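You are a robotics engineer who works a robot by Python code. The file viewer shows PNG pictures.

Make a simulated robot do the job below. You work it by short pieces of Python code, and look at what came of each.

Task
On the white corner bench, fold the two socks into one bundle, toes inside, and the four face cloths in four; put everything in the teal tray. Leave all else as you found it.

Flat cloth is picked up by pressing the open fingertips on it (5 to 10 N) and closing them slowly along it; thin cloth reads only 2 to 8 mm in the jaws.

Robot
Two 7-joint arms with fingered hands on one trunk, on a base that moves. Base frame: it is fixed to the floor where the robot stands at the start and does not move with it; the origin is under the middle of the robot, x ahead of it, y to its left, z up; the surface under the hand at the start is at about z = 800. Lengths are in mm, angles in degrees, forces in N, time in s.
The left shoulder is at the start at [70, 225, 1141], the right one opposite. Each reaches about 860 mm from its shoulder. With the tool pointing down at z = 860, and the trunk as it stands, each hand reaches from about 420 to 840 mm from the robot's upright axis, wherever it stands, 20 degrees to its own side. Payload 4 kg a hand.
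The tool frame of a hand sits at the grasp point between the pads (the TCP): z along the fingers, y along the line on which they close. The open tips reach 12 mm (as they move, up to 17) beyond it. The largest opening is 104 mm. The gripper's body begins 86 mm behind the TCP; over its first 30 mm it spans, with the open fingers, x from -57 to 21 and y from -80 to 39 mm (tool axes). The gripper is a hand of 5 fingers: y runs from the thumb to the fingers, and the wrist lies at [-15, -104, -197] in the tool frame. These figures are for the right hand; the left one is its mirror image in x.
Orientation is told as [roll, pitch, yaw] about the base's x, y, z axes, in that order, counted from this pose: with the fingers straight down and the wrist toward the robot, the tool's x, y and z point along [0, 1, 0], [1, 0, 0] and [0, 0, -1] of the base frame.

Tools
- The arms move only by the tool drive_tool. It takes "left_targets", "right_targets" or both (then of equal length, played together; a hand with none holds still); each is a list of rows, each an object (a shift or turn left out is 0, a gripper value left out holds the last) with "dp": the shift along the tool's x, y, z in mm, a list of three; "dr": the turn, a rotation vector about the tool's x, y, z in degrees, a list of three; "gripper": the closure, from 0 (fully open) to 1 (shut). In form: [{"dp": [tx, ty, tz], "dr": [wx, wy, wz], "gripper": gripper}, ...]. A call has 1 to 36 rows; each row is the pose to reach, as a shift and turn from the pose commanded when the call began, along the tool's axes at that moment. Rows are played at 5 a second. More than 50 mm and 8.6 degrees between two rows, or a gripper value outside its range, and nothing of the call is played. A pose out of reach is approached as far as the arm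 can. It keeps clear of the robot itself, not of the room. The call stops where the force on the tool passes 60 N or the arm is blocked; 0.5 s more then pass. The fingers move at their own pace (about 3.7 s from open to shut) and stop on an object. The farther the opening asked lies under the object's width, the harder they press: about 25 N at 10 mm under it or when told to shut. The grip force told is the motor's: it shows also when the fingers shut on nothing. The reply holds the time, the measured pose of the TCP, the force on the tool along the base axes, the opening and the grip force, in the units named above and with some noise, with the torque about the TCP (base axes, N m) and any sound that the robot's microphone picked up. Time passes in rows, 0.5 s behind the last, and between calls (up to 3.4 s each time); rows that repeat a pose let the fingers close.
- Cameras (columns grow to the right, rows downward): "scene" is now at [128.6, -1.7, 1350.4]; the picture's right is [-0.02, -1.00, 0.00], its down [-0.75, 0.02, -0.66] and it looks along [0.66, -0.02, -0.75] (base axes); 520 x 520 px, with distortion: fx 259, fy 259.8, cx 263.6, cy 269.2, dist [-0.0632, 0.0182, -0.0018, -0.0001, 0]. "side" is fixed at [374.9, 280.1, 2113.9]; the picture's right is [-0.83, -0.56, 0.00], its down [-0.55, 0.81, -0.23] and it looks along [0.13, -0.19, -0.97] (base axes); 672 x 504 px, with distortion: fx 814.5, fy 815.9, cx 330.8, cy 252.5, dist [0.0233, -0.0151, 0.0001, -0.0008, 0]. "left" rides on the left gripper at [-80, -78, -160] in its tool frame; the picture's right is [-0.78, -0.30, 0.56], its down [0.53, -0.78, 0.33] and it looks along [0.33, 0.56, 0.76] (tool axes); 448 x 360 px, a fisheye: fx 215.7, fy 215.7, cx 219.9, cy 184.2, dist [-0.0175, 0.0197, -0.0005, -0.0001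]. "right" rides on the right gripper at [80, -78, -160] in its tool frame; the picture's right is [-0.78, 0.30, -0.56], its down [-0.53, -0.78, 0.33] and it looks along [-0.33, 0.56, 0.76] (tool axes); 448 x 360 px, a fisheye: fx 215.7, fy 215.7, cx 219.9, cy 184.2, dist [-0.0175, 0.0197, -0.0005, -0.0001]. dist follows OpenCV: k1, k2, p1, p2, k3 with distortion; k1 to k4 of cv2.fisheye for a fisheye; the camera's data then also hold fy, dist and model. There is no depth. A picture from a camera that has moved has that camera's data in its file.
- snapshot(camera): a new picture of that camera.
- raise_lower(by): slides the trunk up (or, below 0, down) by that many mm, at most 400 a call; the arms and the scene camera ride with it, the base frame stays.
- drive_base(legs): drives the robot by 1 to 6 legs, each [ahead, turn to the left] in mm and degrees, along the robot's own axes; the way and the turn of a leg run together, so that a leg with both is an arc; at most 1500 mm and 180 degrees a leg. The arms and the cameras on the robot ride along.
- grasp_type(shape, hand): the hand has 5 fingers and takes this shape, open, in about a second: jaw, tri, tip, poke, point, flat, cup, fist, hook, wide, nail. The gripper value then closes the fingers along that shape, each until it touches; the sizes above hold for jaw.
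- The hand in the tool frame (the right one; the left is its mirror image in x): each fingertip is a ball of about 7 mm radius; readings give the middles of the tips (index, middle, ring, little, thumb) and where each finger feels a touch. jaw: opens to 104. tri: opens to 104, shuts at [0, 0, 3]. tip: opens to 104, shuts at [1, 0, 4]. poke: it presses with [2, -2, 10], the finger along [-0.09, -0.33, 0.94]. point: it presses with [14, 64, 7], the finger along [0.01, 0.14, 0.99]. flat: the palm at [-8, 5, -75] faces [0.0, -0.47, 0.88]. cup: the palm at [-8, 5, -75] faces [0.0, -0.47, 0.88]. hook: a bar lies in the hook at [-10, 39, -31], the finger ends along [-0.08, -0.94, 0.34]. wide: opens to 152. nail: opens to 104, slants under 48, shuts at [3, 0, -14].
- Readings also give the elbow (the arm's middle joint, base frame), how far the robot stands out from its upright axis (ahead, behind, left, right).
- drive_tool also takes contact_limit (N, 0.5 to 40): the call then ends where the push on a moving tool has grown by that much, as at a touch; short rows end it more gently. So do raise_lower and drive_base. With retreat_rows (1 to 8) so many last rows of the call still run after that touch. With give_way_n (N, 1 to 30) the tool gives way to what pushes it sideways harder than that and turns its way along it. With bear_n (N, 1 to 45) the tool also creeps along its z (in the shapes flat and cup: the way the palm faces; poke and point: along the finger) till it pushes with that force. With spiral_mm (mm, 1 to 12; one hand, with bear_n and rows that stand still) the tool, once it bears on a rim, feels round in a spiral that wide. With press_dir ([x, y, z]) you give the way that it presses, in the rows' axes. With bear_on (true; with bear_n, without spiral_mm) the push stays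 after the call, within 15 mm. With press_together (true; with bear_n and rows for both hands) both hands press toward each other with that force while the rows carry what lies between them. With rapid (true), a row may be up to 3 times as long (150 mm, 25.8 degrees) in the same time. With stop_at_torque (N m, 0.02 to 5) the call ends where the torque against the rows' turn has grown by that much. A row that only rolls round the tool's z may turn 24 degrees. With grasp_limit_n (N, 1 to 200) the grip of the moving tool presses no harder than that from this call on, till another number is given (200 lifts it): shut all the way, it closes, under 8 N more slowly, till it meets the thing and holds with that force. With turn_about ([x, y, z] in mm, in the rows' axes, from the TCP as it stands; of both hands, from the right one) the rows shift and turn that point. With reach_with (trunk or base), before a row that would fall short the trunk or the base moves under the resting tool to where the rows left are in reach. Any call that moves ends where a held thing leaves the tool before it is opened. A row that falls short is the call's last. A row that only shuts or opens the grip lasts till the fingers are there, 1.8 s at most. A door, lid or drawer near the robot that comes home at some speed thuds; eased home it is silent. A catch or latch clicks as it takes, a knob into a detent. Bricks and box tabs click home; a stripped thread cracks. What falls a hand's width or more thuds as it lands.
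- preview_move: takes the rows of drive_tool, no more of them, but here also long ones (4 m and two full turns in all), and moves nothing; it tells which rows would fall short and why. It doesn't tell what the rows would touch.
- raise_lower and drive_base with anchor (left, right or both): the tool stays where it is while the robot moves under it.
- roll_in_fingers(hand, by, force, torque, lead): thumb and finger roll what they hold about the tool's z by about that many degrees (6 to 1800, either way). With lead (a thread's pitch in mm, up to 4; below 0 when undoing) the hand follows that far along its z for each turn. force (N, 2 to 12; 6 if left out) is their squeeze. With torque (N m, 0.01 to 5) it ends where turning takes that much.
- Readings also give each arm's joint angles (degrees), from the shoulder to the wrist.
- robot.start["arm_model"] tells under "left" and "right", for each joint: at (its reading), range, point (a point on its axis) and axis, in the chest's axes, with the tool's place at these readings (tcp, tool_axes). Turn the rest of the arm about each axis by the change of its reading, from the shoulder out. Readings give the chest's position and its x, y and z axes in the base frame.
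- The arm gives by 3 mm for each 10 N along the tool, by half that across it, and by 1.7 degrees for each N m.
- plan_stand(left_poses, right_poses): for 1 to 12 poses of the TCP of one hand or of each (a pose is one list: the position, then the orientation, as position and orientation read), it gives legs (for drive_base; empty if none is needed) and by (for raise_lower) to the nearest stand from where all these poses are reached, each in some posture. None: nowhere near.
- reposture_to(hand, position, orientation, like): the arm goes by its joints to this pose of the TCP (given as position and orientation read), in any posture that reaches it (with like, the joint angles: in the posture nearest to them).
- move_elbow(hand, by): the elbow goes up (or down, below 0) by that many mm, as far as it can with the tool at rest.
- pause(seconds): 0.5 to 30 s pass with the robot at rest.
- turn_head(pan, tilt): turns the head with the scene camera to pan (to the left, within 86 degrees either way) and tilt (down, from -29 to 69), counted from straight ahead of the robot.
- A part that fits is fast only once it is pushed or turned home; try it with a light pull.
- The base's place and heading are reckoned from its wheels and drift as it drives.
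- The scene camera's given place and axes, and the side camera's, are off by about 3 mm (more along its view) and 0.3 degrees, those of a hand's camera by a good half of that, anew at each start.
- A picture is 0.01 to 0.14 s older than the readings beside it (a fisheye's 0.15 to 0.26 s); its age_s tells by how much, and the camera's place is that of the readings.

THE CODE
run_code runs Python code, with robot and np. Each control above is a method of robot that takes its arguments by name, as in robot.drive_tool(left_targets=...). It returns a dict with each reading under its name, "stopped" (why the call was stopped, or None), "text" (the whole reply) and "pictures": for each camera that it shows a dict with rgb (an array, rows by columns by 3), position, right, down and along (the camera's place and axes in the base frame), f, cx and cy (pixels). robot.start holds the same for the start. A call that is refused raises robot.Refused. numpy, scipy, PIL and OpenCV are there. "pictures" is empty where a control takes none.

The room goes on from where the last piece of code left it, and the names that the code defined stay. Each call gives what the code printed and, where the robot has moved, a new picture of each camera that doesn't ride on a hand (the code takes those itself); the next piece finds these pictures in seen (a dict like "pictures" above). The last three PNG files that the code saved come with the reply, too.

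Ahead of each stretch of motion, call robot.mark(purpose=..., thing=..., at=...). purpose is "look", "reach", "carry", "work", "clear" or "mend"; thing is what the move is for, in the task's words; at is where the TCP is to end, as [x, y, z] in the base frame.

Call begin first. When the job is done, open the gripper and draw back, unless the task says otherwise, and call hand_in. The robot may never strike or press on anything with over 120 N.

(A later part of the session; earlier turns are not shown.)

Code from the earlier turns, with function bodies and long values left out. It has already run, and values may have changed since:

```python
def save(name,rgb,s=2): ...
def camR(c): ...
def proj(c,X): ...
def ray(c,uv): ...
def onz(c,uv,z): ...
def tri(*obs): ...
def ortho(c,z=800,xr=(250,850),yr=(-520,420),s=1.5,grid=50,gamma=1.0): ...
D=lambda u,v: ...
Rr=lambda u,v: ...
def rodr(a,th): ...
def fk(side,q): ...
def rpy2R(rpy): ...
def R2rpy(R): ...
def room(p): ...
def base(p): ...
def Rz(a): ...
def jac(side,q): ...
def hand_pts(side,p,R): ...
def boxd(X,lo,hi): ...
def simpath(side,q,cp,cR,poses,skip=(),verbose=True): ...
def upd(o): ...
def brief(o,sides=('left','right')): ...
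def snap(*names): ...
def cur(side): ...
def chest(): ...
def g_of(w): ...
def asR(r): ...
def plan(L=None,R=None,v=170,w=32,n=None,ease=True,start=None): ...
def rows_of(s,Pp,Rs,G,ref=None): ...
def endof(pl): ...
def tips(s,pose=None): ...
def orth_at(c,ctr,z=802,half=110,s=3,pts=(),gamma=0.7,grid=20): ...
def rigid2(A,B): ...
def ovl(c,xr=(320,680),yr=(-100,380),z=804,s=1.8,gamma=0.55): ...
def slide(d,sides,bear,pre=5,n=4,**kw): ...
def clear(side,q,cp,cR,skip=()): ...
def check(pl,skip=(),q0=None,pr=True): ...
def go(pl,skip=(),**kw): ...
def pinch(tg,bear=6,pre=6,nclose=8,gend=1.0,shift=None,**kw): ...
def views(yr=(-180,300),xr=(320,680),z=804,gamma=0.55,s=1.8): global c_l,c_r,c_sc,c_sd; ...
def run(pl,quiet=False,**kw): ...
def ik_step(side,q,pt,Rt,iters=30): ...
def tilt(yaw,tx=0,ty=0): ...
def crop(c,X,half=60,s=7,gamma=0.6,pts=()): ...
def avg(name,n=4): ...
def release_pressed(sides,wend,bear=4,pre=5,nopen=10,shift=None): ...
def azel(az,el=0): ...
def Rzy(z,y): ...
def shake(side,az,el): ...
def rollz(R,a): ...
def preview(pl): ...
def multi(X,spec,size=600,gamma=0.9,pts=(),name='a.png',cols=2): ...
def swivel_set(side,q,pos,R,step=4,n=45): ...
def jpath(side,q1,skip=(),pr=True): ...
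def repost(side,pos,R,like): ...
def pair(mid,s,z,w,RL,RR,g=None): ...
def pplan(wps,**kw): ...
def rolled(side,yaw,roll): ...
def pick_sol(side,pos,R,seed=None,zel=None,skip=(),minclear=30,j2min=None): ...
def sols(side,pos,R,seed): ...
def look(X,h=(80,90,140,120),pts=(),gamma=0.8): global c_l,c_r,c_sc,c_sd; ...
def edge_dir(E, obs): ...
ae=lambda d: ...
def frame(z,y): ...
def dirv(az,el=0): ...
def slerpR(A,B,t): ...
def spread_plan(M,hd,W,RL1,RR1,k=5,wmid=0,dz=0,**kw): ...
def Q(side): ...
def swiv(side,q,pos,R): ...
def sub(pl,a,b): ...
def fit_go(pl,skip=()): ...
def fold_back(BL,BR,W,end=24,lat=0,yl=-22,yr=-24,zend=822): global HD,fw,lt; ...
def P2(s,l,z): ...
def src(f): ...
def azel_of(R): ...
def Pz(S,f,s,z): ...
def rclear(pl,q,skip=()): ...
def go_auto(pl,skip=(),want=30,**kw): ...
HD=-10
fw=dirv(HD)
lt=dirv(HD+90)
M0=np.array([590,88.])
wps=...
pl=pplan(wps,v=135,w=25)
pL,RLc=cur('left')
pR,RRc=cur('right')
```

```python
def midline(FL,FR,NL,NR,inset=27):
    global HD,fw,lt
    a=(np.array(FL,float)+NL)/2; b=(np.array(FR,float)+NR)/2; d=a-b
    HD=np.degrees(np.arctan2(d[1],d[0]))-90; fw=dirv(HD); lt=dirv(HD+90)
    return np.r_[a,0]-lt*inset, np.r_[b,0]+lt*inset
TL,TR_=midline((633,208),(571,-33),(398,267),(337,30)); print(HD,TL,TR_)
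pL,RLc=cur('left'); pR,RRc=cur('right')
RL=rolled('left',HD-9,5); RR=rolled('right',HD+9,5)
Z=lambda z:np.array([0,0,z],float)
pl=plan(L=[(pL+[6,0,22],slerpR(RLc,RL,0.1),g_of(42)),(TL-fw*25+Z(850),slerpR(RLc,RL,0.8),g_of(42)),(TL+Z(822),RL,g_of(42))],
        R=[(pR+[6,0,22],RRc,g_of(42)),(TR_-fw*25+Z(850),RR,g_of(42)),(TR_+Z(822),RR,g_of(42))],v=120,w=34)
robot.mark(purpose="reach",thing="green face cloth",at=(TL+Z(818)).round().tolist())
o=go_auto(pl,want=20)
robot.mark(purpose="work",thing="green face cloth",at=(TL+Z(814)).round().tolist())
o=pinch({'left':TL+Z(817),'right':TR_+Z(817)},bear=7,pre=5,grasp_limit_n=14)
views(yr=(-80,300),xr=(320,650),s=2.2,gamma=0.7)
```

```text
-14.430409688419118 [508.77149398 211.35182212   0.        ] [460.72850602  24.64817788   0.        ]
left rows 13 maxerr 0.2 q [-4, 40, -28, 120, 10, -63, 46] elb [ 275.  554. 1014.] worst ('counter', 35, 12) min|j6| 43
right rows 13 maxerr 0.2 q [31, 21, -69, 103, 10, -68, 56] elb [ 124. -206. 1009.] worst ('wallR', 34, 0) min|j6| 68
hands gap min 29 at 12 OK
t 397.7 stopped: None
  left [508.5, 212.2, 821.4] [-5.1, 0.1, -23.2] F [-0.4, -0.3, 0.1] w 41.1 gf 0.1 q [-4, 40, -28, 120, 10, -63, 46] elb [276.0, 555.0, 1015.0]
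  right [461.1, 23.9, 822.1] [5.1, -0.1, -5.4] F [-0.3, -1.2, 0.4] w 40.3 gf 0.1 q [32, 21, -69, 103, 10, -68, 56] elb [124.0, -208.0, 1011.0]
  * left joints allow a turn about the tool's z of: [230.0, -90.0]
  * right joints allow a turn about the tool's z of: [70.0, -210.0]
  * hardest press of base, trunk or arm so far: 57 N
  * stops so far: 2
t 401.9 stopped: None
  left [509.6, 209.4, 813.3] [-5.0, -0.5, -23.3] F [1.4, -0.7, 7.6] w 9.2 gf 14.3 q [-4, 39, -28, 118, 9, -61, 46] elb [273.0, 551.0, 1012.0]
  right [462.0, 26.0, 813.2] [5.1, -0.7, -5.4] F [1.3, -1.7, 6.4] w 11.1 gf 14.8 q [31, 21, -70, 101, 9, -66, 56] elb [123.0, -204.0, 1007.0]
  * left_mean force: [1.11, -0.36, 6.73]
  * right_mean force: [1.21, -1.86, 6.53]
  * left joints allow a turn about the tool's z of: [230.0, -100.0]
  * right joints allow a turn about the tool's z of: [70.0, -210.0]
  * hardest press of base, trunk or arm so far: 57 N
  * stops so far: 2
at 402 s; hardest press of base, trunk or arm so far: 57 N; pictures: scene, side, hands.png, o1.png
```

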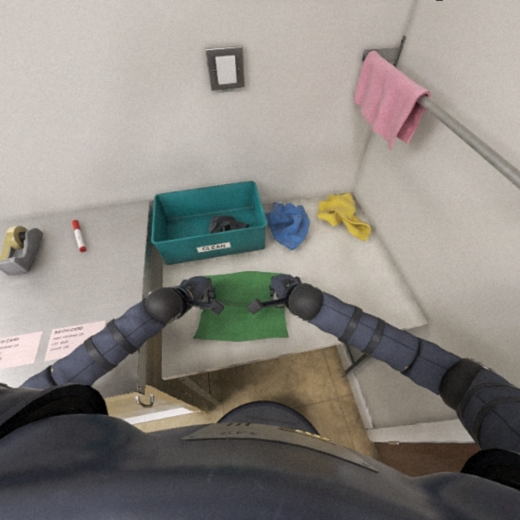

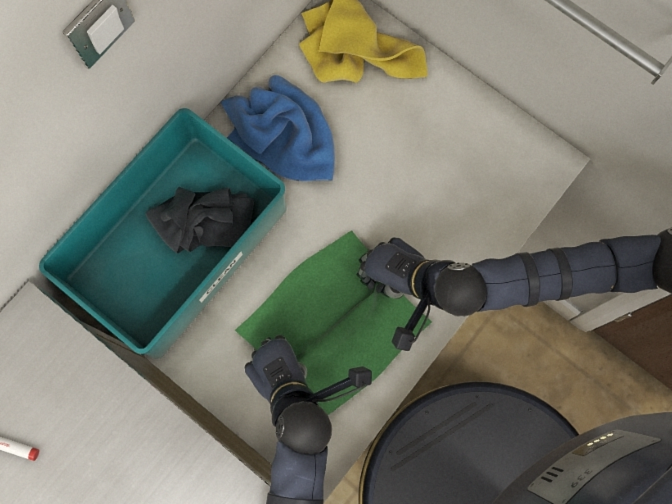

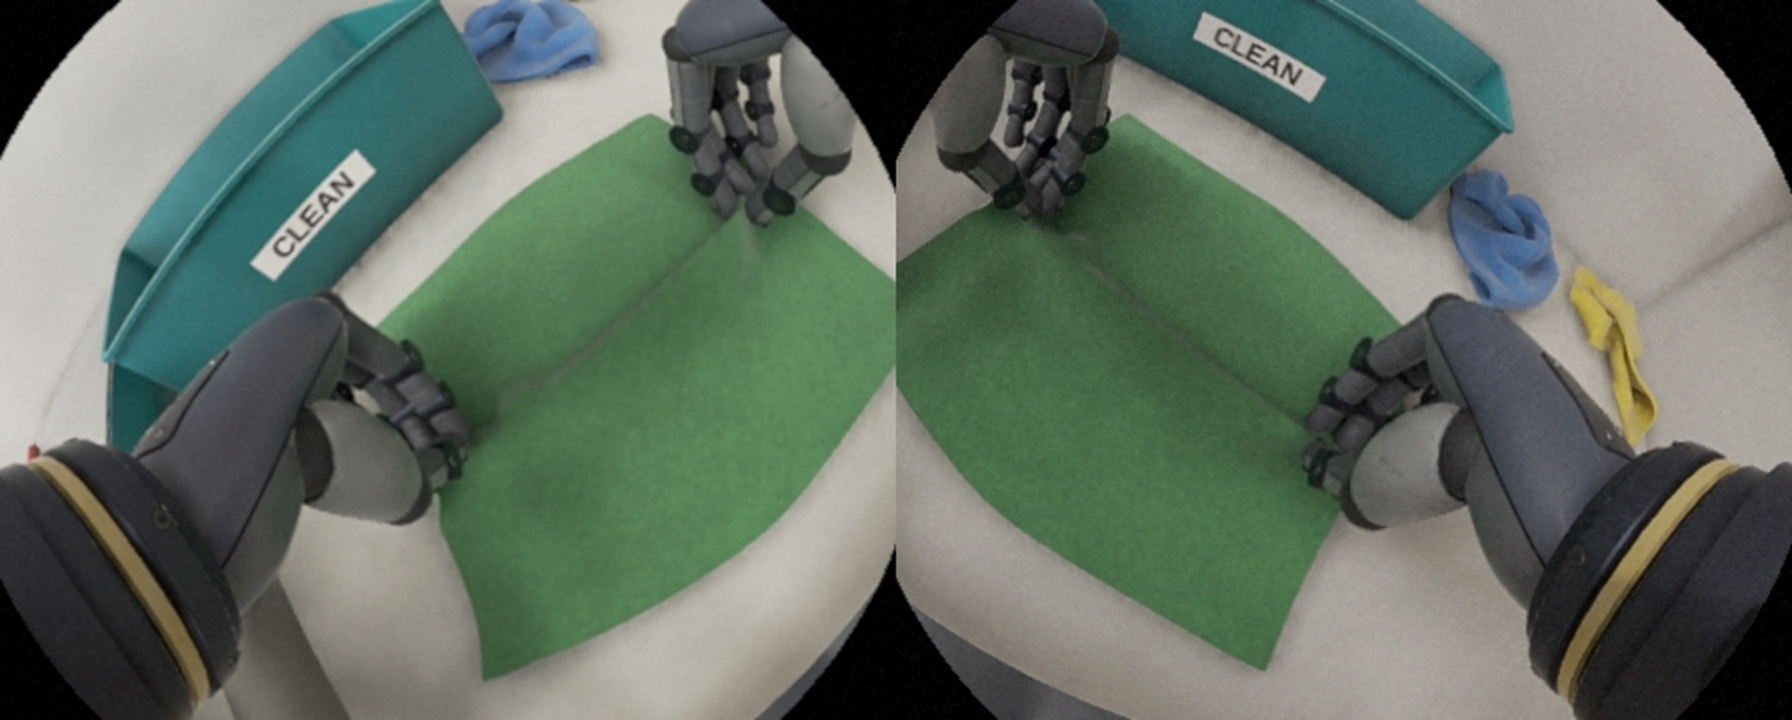

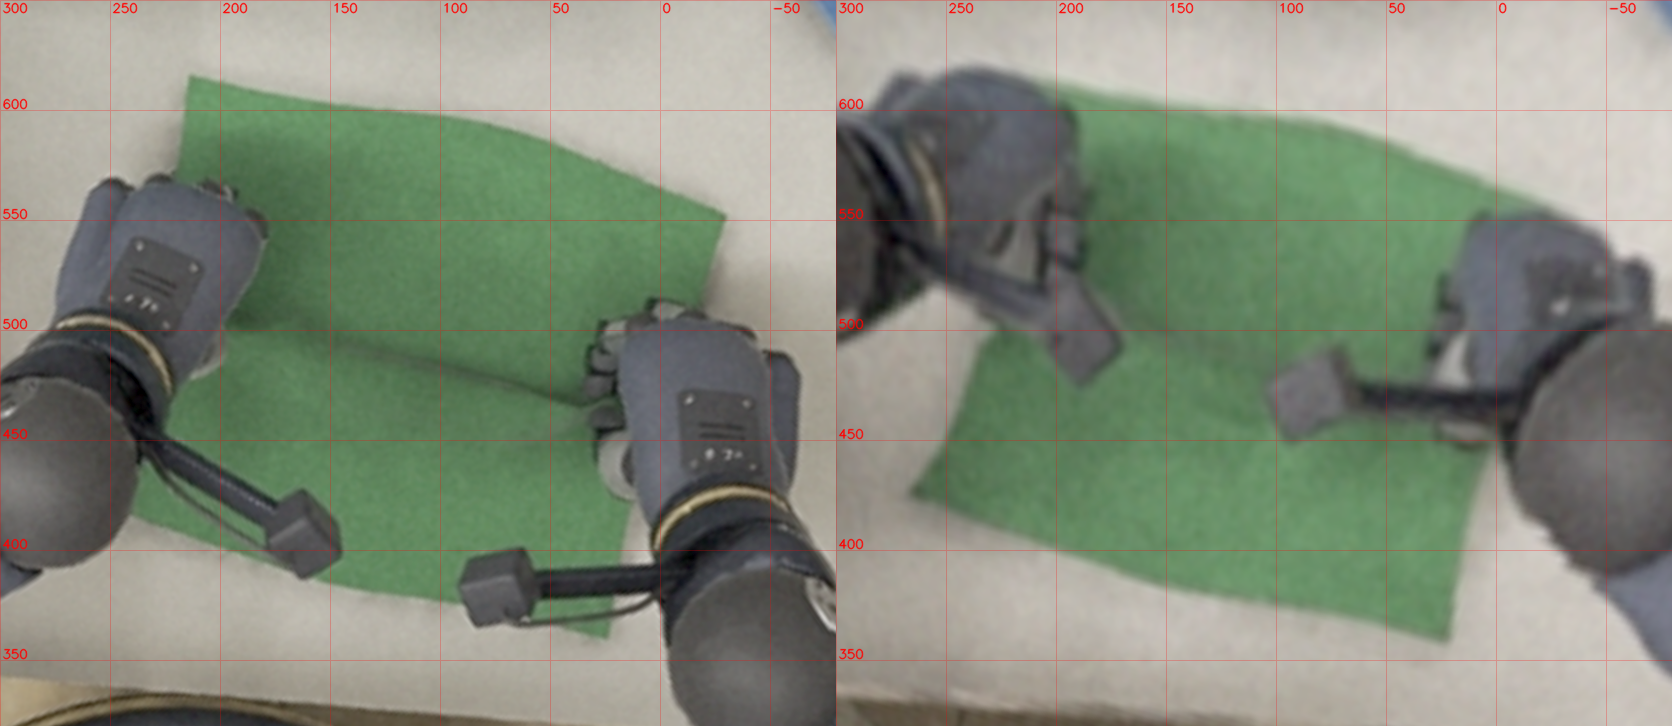

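```python
import inspect
views()
```

```text
at 402 s; hardest press of base, trunk or arm so far: 57 N; pictures: hands.png, o1.png
```

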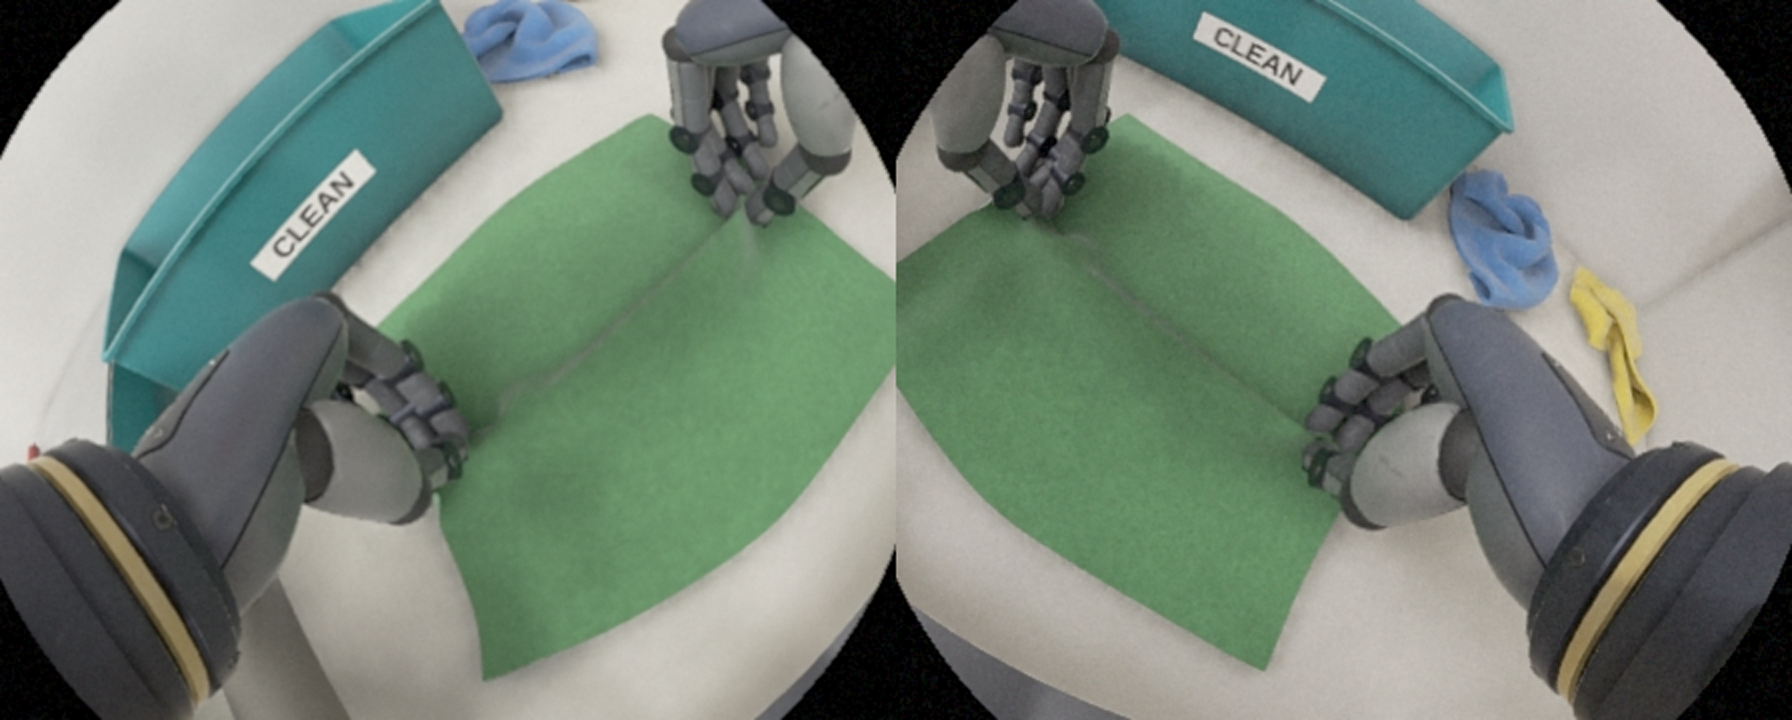

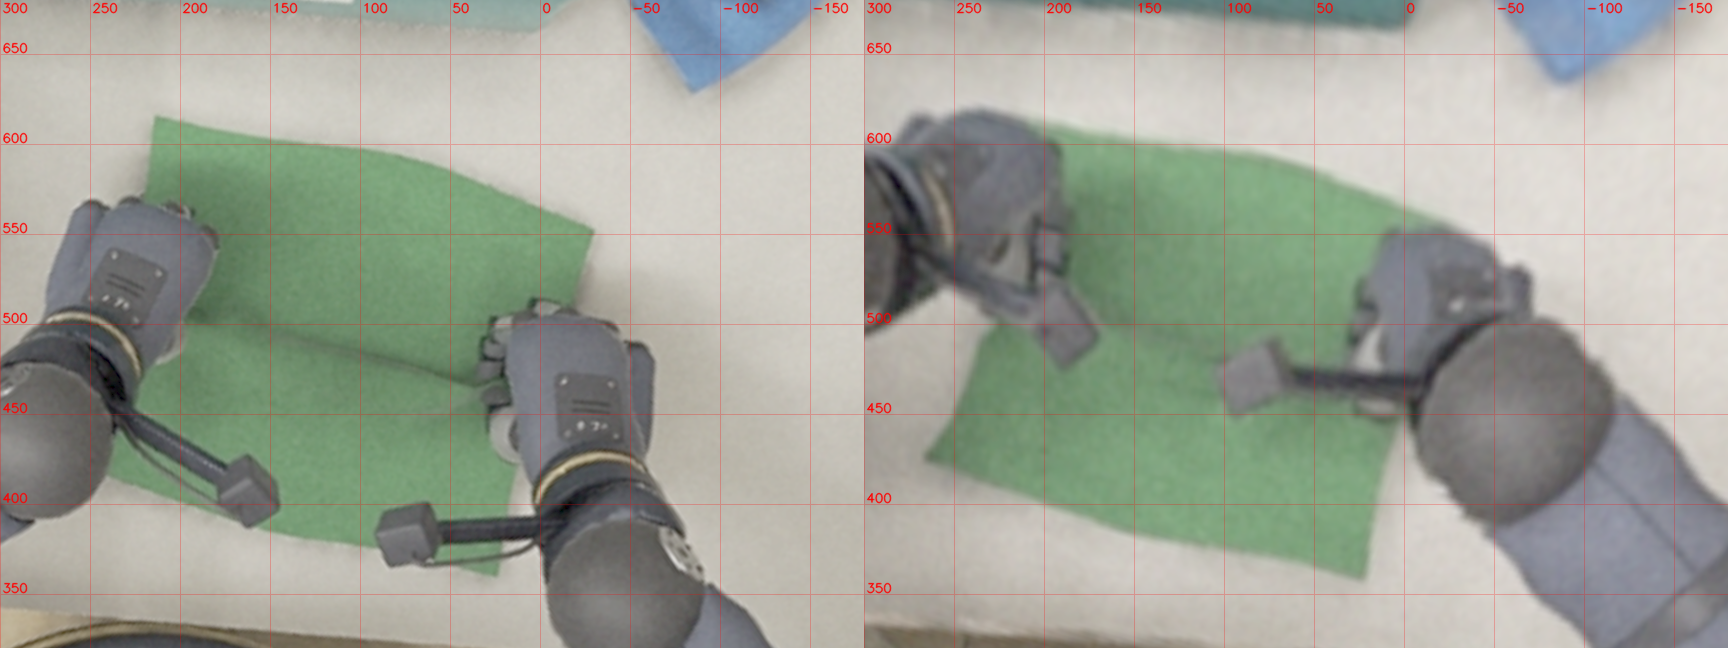

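```python
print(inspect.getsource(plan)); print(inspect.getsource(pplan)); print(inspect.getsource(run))
pL,_=cur('left'); pR,_=cur('right'); M0=((pL+pR)/2)[:2]; W=193
wps=[pair(M0,0,865,191,rolled('left',HD-7,9),rolled('right',HD+7,9)),
     pair(M0,15,925,W,rolled('left',HD-4,13),rolled('right',HD+4,13)),
     pair(M0,95,948,W,rolled('left',HD-3,15),rolled('right',HD+3,15))]
pl=pplan(wps,v=110)
robot.mark(purpose='work',thing='green face cloth',at=wps[-1][0][0].round().tolist())
o=go_auto(pl)
views()
```

```text
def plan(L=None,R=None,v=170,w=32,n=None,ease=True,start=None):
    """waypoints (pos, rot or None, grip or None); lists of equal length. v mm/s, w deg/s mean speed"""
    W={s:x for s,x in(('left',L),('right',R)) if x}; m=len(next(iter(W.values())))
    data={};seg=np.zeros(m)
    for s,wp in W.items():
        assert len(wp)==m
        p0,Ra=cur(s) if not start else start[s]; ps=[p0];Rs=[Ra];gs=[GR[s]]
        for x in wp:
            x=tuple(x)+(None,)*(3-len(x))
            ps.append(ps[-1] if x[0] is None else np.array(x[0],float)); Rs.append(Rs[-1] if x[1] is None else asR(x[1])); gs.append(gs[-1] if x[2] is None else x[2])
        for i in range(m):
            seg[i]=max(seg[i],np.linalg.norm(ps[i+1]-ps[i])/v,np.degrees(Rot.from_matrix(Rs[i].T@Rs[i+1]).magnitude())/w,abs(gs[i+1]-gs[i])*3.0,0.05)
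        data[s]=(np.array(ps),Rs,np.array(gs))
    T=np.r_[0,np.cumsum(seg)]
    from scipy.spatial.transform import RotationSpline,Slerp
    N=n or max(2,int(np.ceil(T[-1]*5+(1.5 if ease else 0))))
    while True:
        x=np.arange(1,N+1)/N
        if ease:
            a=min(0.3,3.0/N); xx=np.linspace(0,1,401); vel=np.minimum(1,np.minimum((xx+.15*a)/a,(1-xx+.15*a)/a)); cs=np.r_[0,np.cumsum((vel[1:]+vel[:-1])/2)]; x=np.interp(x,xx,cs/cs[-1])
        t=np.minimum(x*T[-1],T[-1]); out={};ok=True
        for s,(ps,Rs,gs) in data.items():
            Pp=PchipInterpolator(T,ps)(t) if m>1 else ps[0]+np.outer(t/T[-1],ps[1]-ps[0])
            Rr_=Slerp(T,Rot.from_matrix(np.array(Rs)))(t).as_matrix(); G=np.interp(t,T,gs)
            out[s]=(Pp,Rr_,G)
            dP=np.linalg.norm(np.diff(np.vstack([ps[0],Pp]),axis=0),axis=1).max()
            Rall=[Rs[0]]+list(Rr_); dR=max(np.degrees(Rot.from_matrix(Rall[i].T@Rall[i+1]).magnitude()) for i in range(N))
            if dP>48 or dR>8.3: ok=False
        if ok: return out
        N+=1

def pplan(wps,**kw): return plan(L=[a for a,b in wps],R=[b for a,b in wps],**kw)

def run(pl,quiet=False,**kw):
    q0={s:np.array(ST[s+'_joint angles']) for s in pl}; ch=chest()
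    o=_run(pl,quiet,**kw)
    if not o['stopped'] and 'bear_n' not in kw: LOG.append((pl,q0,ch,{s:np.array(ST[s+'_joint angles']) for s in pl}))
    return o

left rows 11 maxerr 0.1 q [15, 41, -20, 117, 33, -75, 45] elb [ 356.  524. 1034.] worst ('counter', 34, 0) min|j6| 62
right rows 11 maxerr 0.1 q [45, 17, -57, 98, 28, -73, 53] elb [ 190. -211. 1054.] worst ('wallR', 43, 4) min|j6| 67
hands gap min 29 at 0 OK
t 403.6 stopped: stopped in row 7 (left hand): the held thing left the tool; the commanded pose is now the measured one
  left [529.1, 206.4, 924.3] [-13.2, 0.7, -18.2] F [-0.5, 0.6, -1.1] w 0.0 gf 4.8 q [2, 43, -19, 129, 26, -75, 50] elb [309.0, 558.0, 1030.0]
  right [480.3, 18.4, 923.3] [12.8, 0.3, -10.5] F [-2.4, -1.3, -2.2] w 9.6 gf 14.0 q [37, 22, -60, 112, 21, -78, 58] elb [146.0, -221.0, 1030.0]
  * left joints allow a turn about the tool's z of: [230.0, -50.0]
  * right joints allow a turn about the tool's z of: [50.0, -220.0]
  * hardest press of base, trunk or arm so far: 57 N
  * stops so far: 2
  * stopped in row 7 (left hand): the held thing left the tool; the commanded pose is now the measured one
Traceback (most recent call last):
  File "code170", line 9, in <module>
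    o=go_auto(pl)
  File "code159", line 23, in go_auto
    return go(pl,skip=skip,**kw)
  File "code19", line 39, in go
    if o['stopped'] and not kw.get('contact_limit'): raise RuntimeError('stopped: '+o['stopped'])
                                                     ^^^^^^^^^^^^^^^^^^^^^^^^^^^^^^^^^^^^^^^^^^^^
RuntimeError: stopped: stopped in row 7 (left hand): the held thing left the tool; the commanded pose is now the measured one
at 404 s; hardest press of base, trunk or arm so far: 57 N; pictures: scene, side
```

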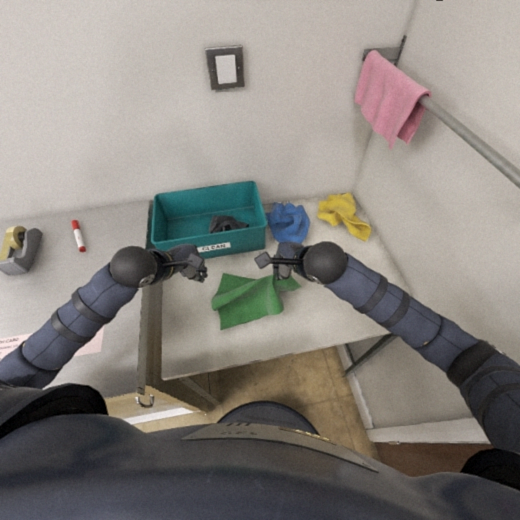

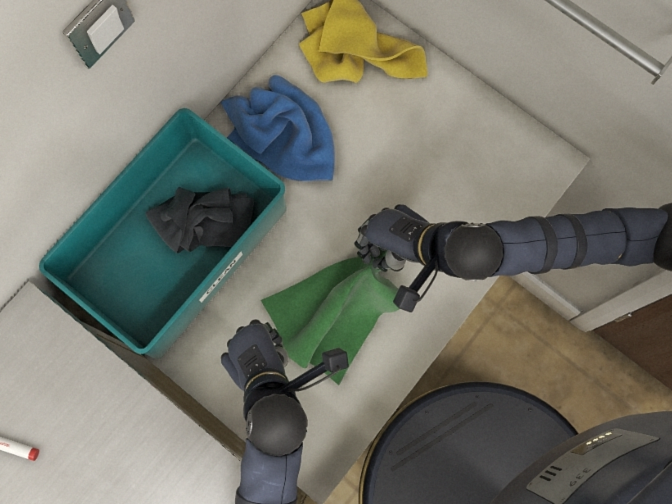

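```python
views()
look((490,110,840),h=(70,110,150,150))
```

```text
at 406 s; hardest press of base, trunk or arm so far: 57 N; pictures: hands.png, o1.png, a.png
```

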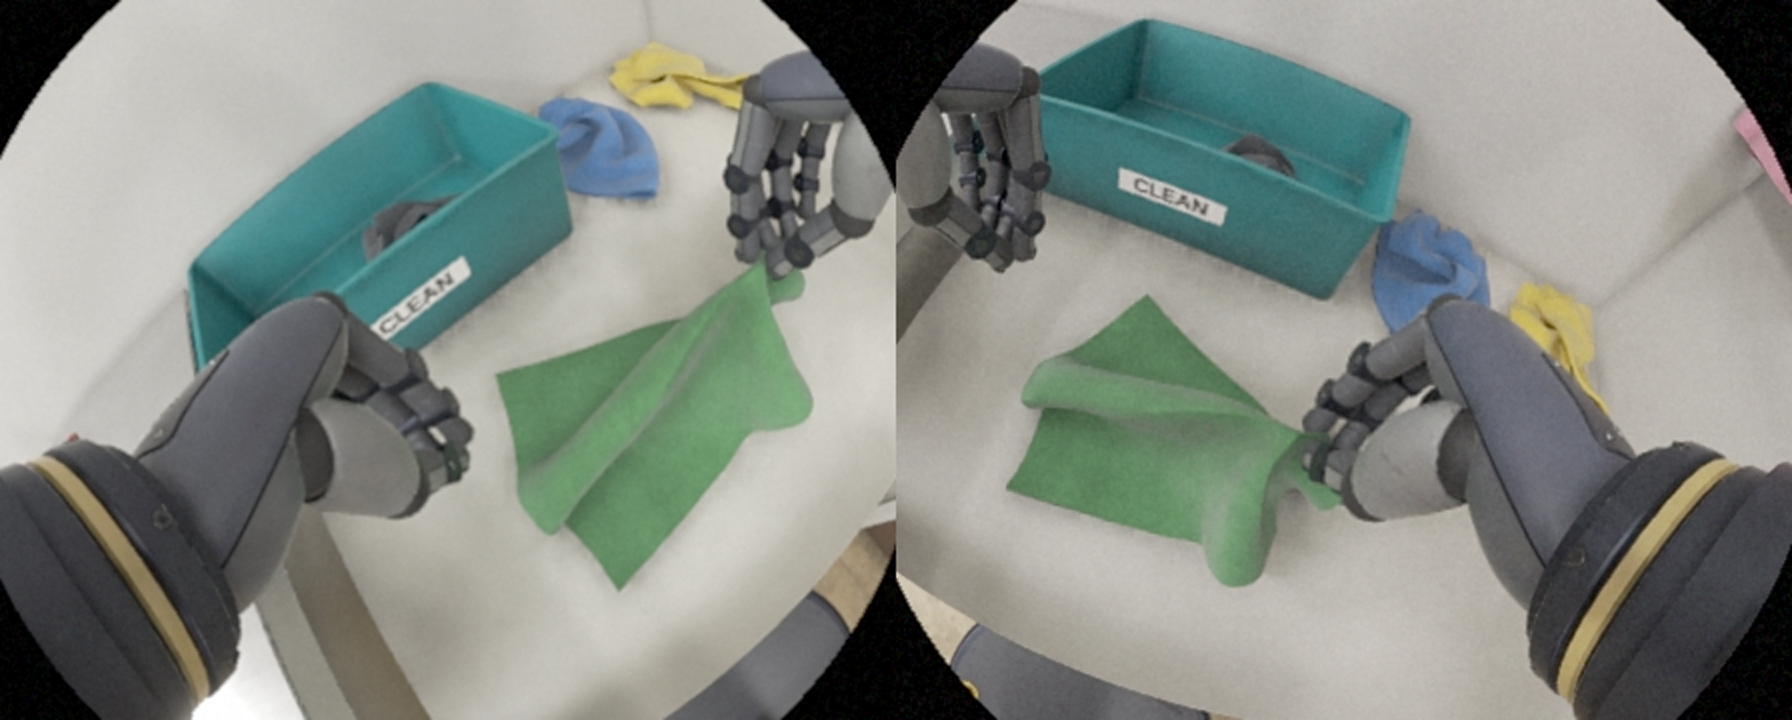

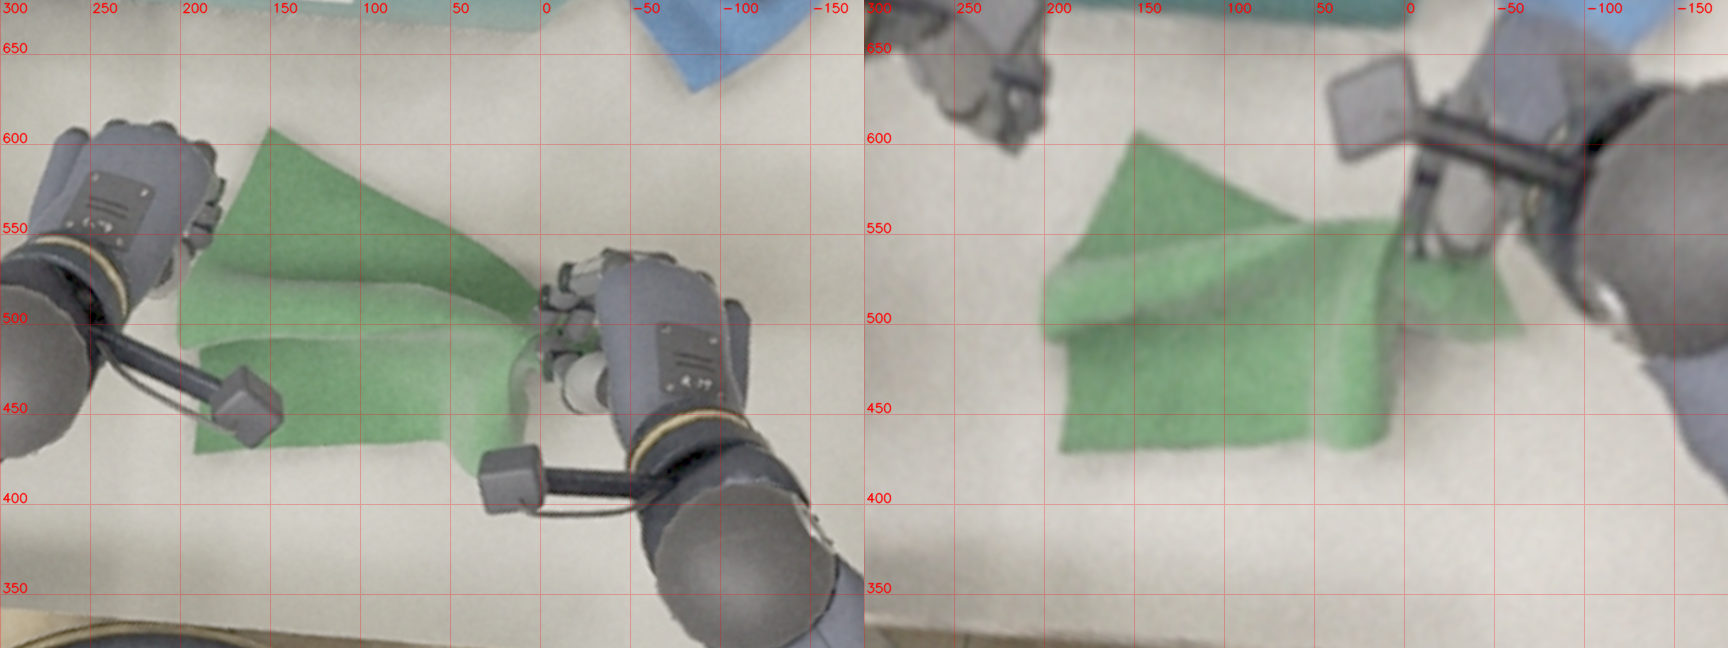

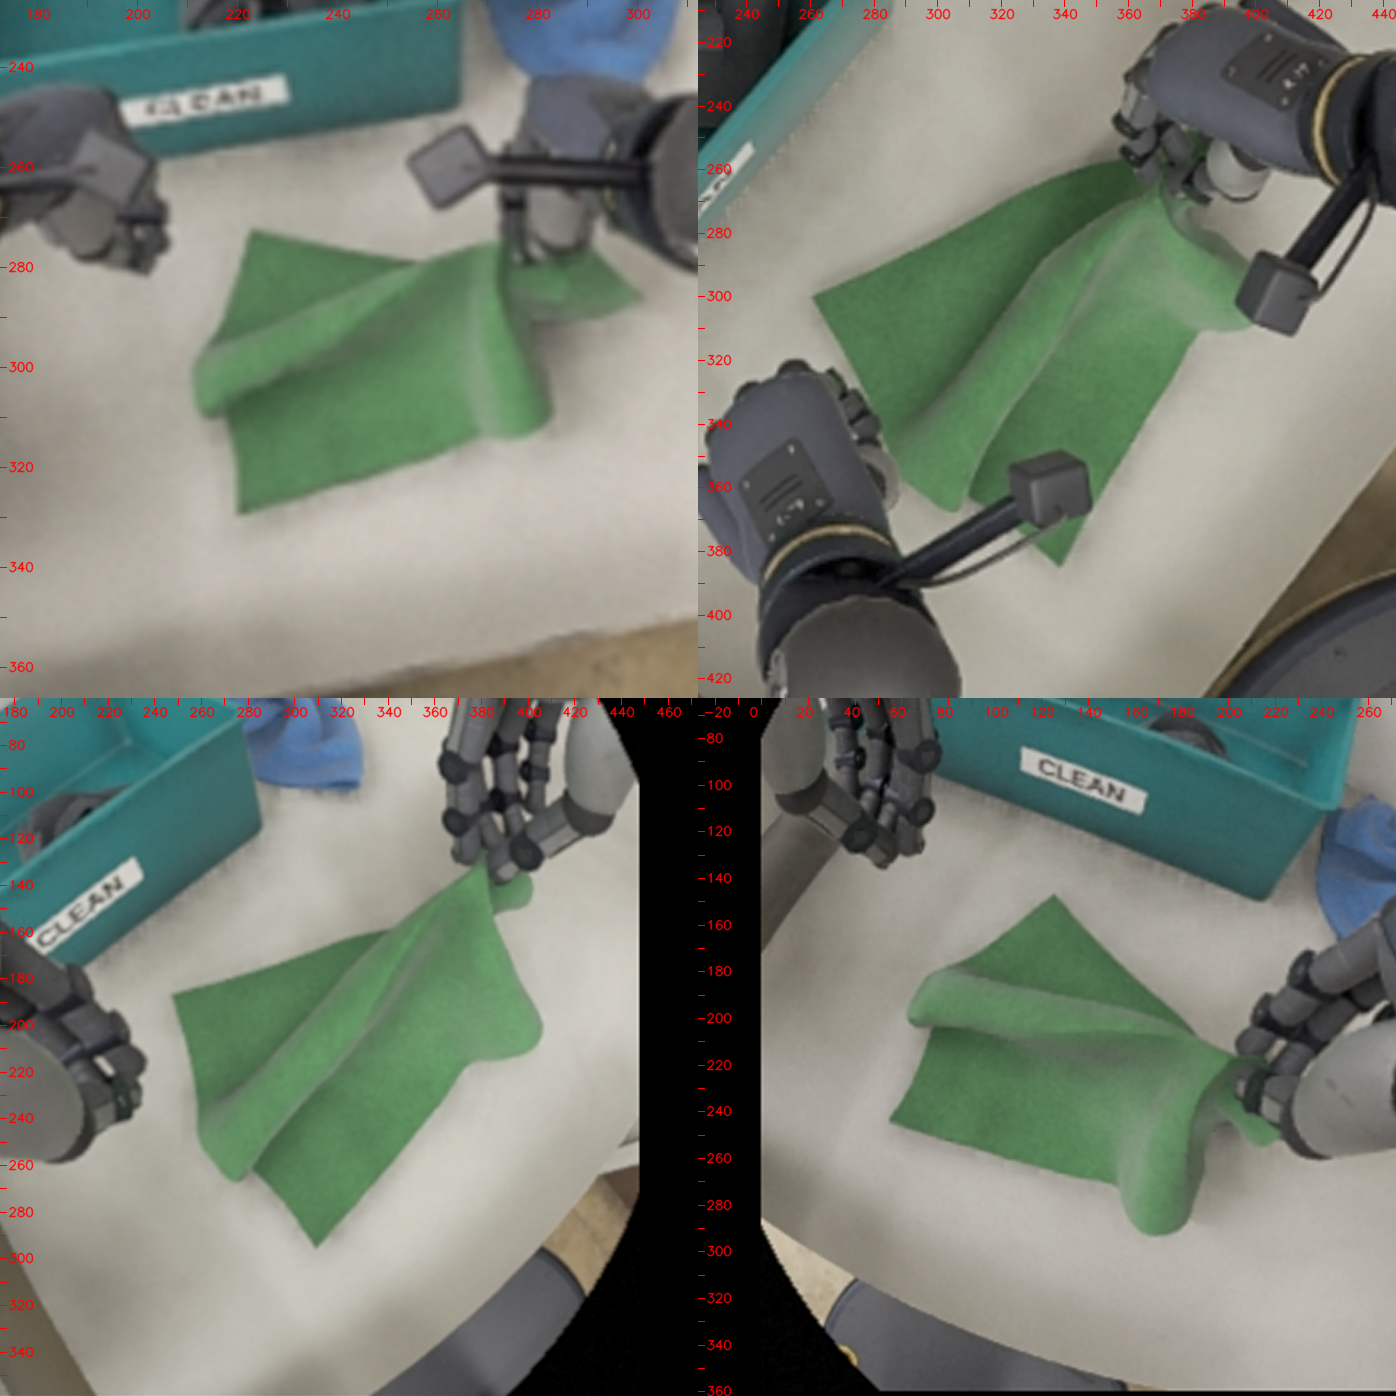

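```python
RL=rolled('left',-17,5)
pl=plan(L=[((516,172,885),RL,g_of(46)),((508,158,845),RL,g_of(54)),((508,158,821),RL,g_of(54))],v=110)
robot.mark(purpose='mend',thing='green face cloth',at=[508,158,815])
o=go(pl)
o=release_pressed(['left'],104,bear=4,pre=5,nopen=10)
views()
```

```text
left rows 12 maxerr 0.1 q [3, 31, -35, 116, 1, -72, 54] elb [288. 500. 986.] worst ('counter', 6, 9) min|j6| 72
hands gap min 19 at 7 OK
t 408.7 stopped: None
  left [507.8, 158.3, 821.4] [-5.3, 0.2, -17.2] F [-1.1, -0.1, -0.3] w 52.9 gf 0.0 q [3, 31, -34, 116, 2, -72, 53] elb [285.0, 500.0, 985.0]
  * left joints allow a turn about the tool's z of: [240.0, -80.0]
  * hardest press of base, trunk or arm so far: 57 N
  * stops so far: 2
t 412.8 stopped: None
  left [506.9, 156.8, 813.6] [-4.7, -0.3, -17.2] F [1.2, -0.6, 2.6] w 97.7 gf 0.1 q [2, 30, -35, 115, 0, -70, 53] elb [282.0, 497.0, 983.0]
  * left_mean force: [0.04, -0.17, 2.65]
  * right_mean force: [-2.2, -1.24, -1.98]
  * left joints allow a turn about the tool's z of: [240.0, -80.0]
  * hardest press of base, trunk or arm so far: 57 N
  * stops so far: 2
at 413 s; hardest press of base, trunk or arm so far: 57 N; pictures: scene, side, hands.png, o1.png
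```

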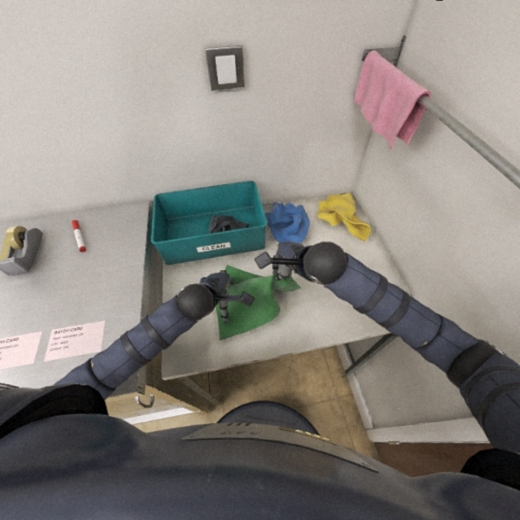

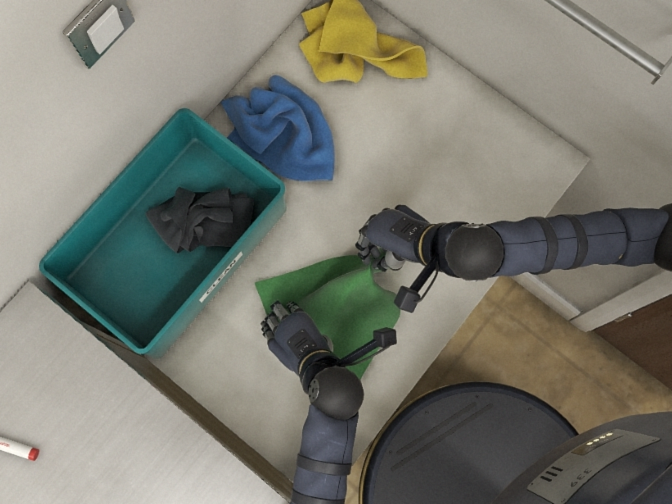

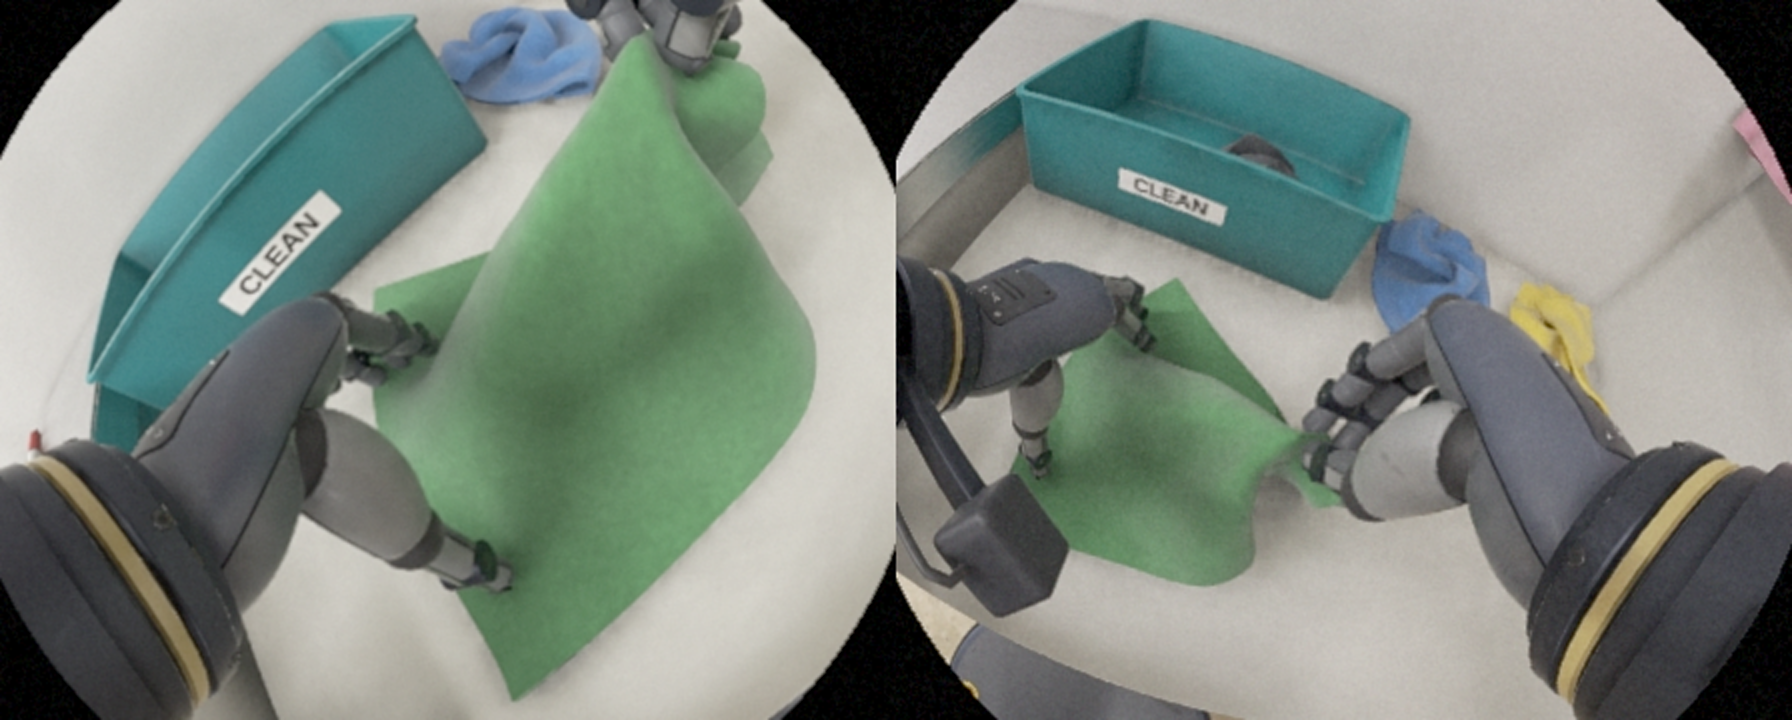

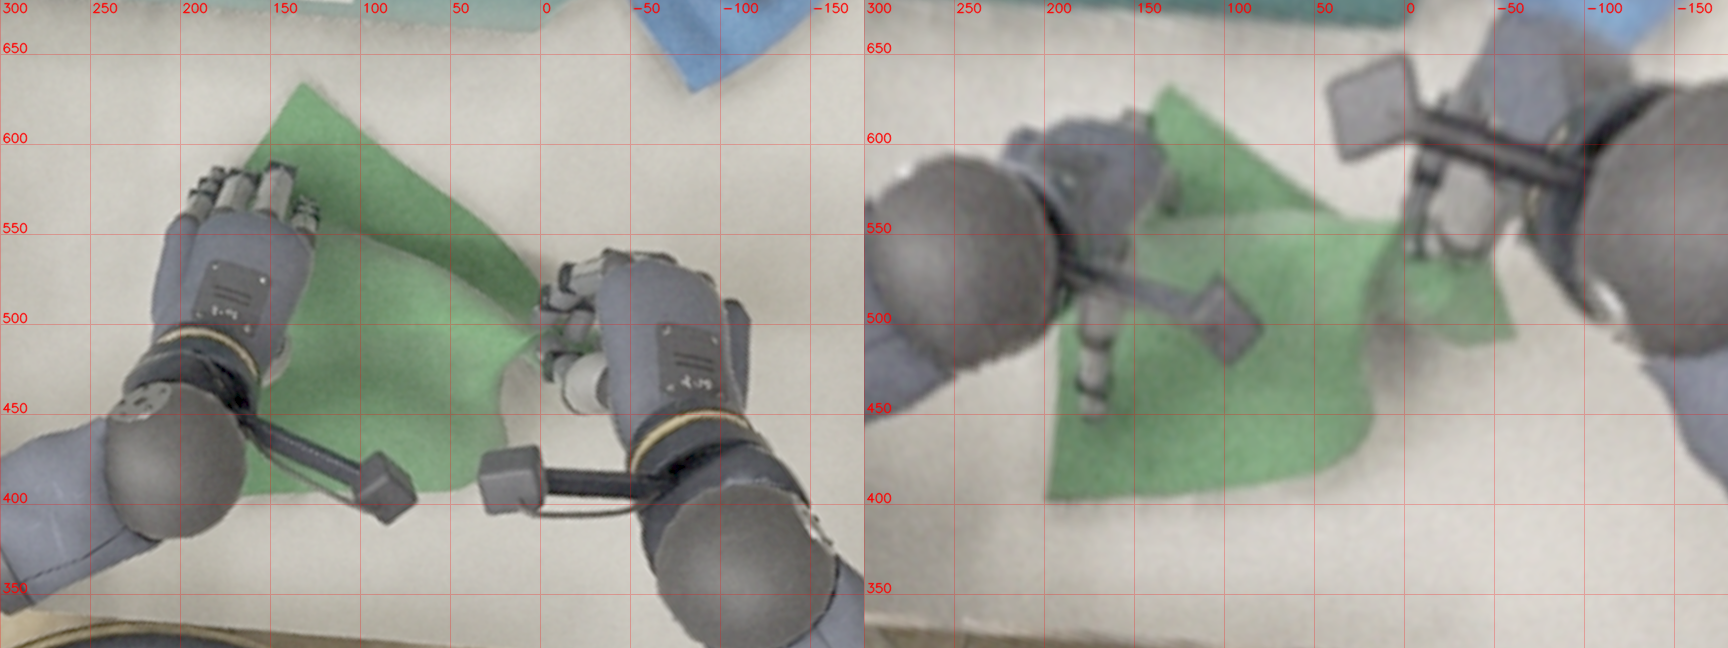

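```python
pL,RL=cur('left'); pR,RR=cur('right')
RL=rolled('left',-17,4)
T=np.array([517,162,0.])
pl=plan(L=[(pL+[1,2,20],RL,g_of(96)),(T+Z(838),RL,g_of(52)),(T+Z(822),RL,g_of(48))],
        R=[(pR+[0,-1,-3],RR,1.0),(pR+[-2,-6,-18],RR,1.0),(pR+[-2,-7,-20],RR,1.0)],v=90)
robot.mark(purpose='mend',thing='green face cloth',at=[517,162,814])
o=go(pl)
views()
```

```text
left rows 10 maxerr 0.1 q [4, 31, -34, 116, 2, -72, 52] elb [290. 498. 986.] worst ('counter', 5, 0) min|j6| 72
right rows 10 maxerr 0.0 q [35, 23, -61, 110, 20, -74, 58] elb [ 135. -224. 1026.] worst ('wallR', 40, 7) min|j6| 74
hands gap min 38 at 7 OK
t 415.7 stopped: None
  left [517.0, 163.2, 819.6] [-4.2, 0.4, -16.6] F [1.3, 1.0, -0.3] w 48.1 gf 0.1 q [3, 30, -34, 115, 2, -72, 52] elb [288.0, 497.0, 985.0]
  right [478.0, 11.6, 903.3] [12.8, 0.3, -10.5] F [-1.0, -0.2, 0.2] w 3.0 gf 14.4 q [35, 23, -61, 110, 20, -74, 58] elb [135.0, -223.0, 1025.0]
  * left joints allow a turn about the tool's z of: [240.0, -80.0]
  * right joints allow a turn about the tool's z of: [60.0, -220.0]
  * hardest press of base, trunk or arm so far: 57 N
  * stops so far: 2
at 416 s; hardest press of base, trunk or arm so far: 57 N; pictures: scene, side, hands.png, o1.png
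```

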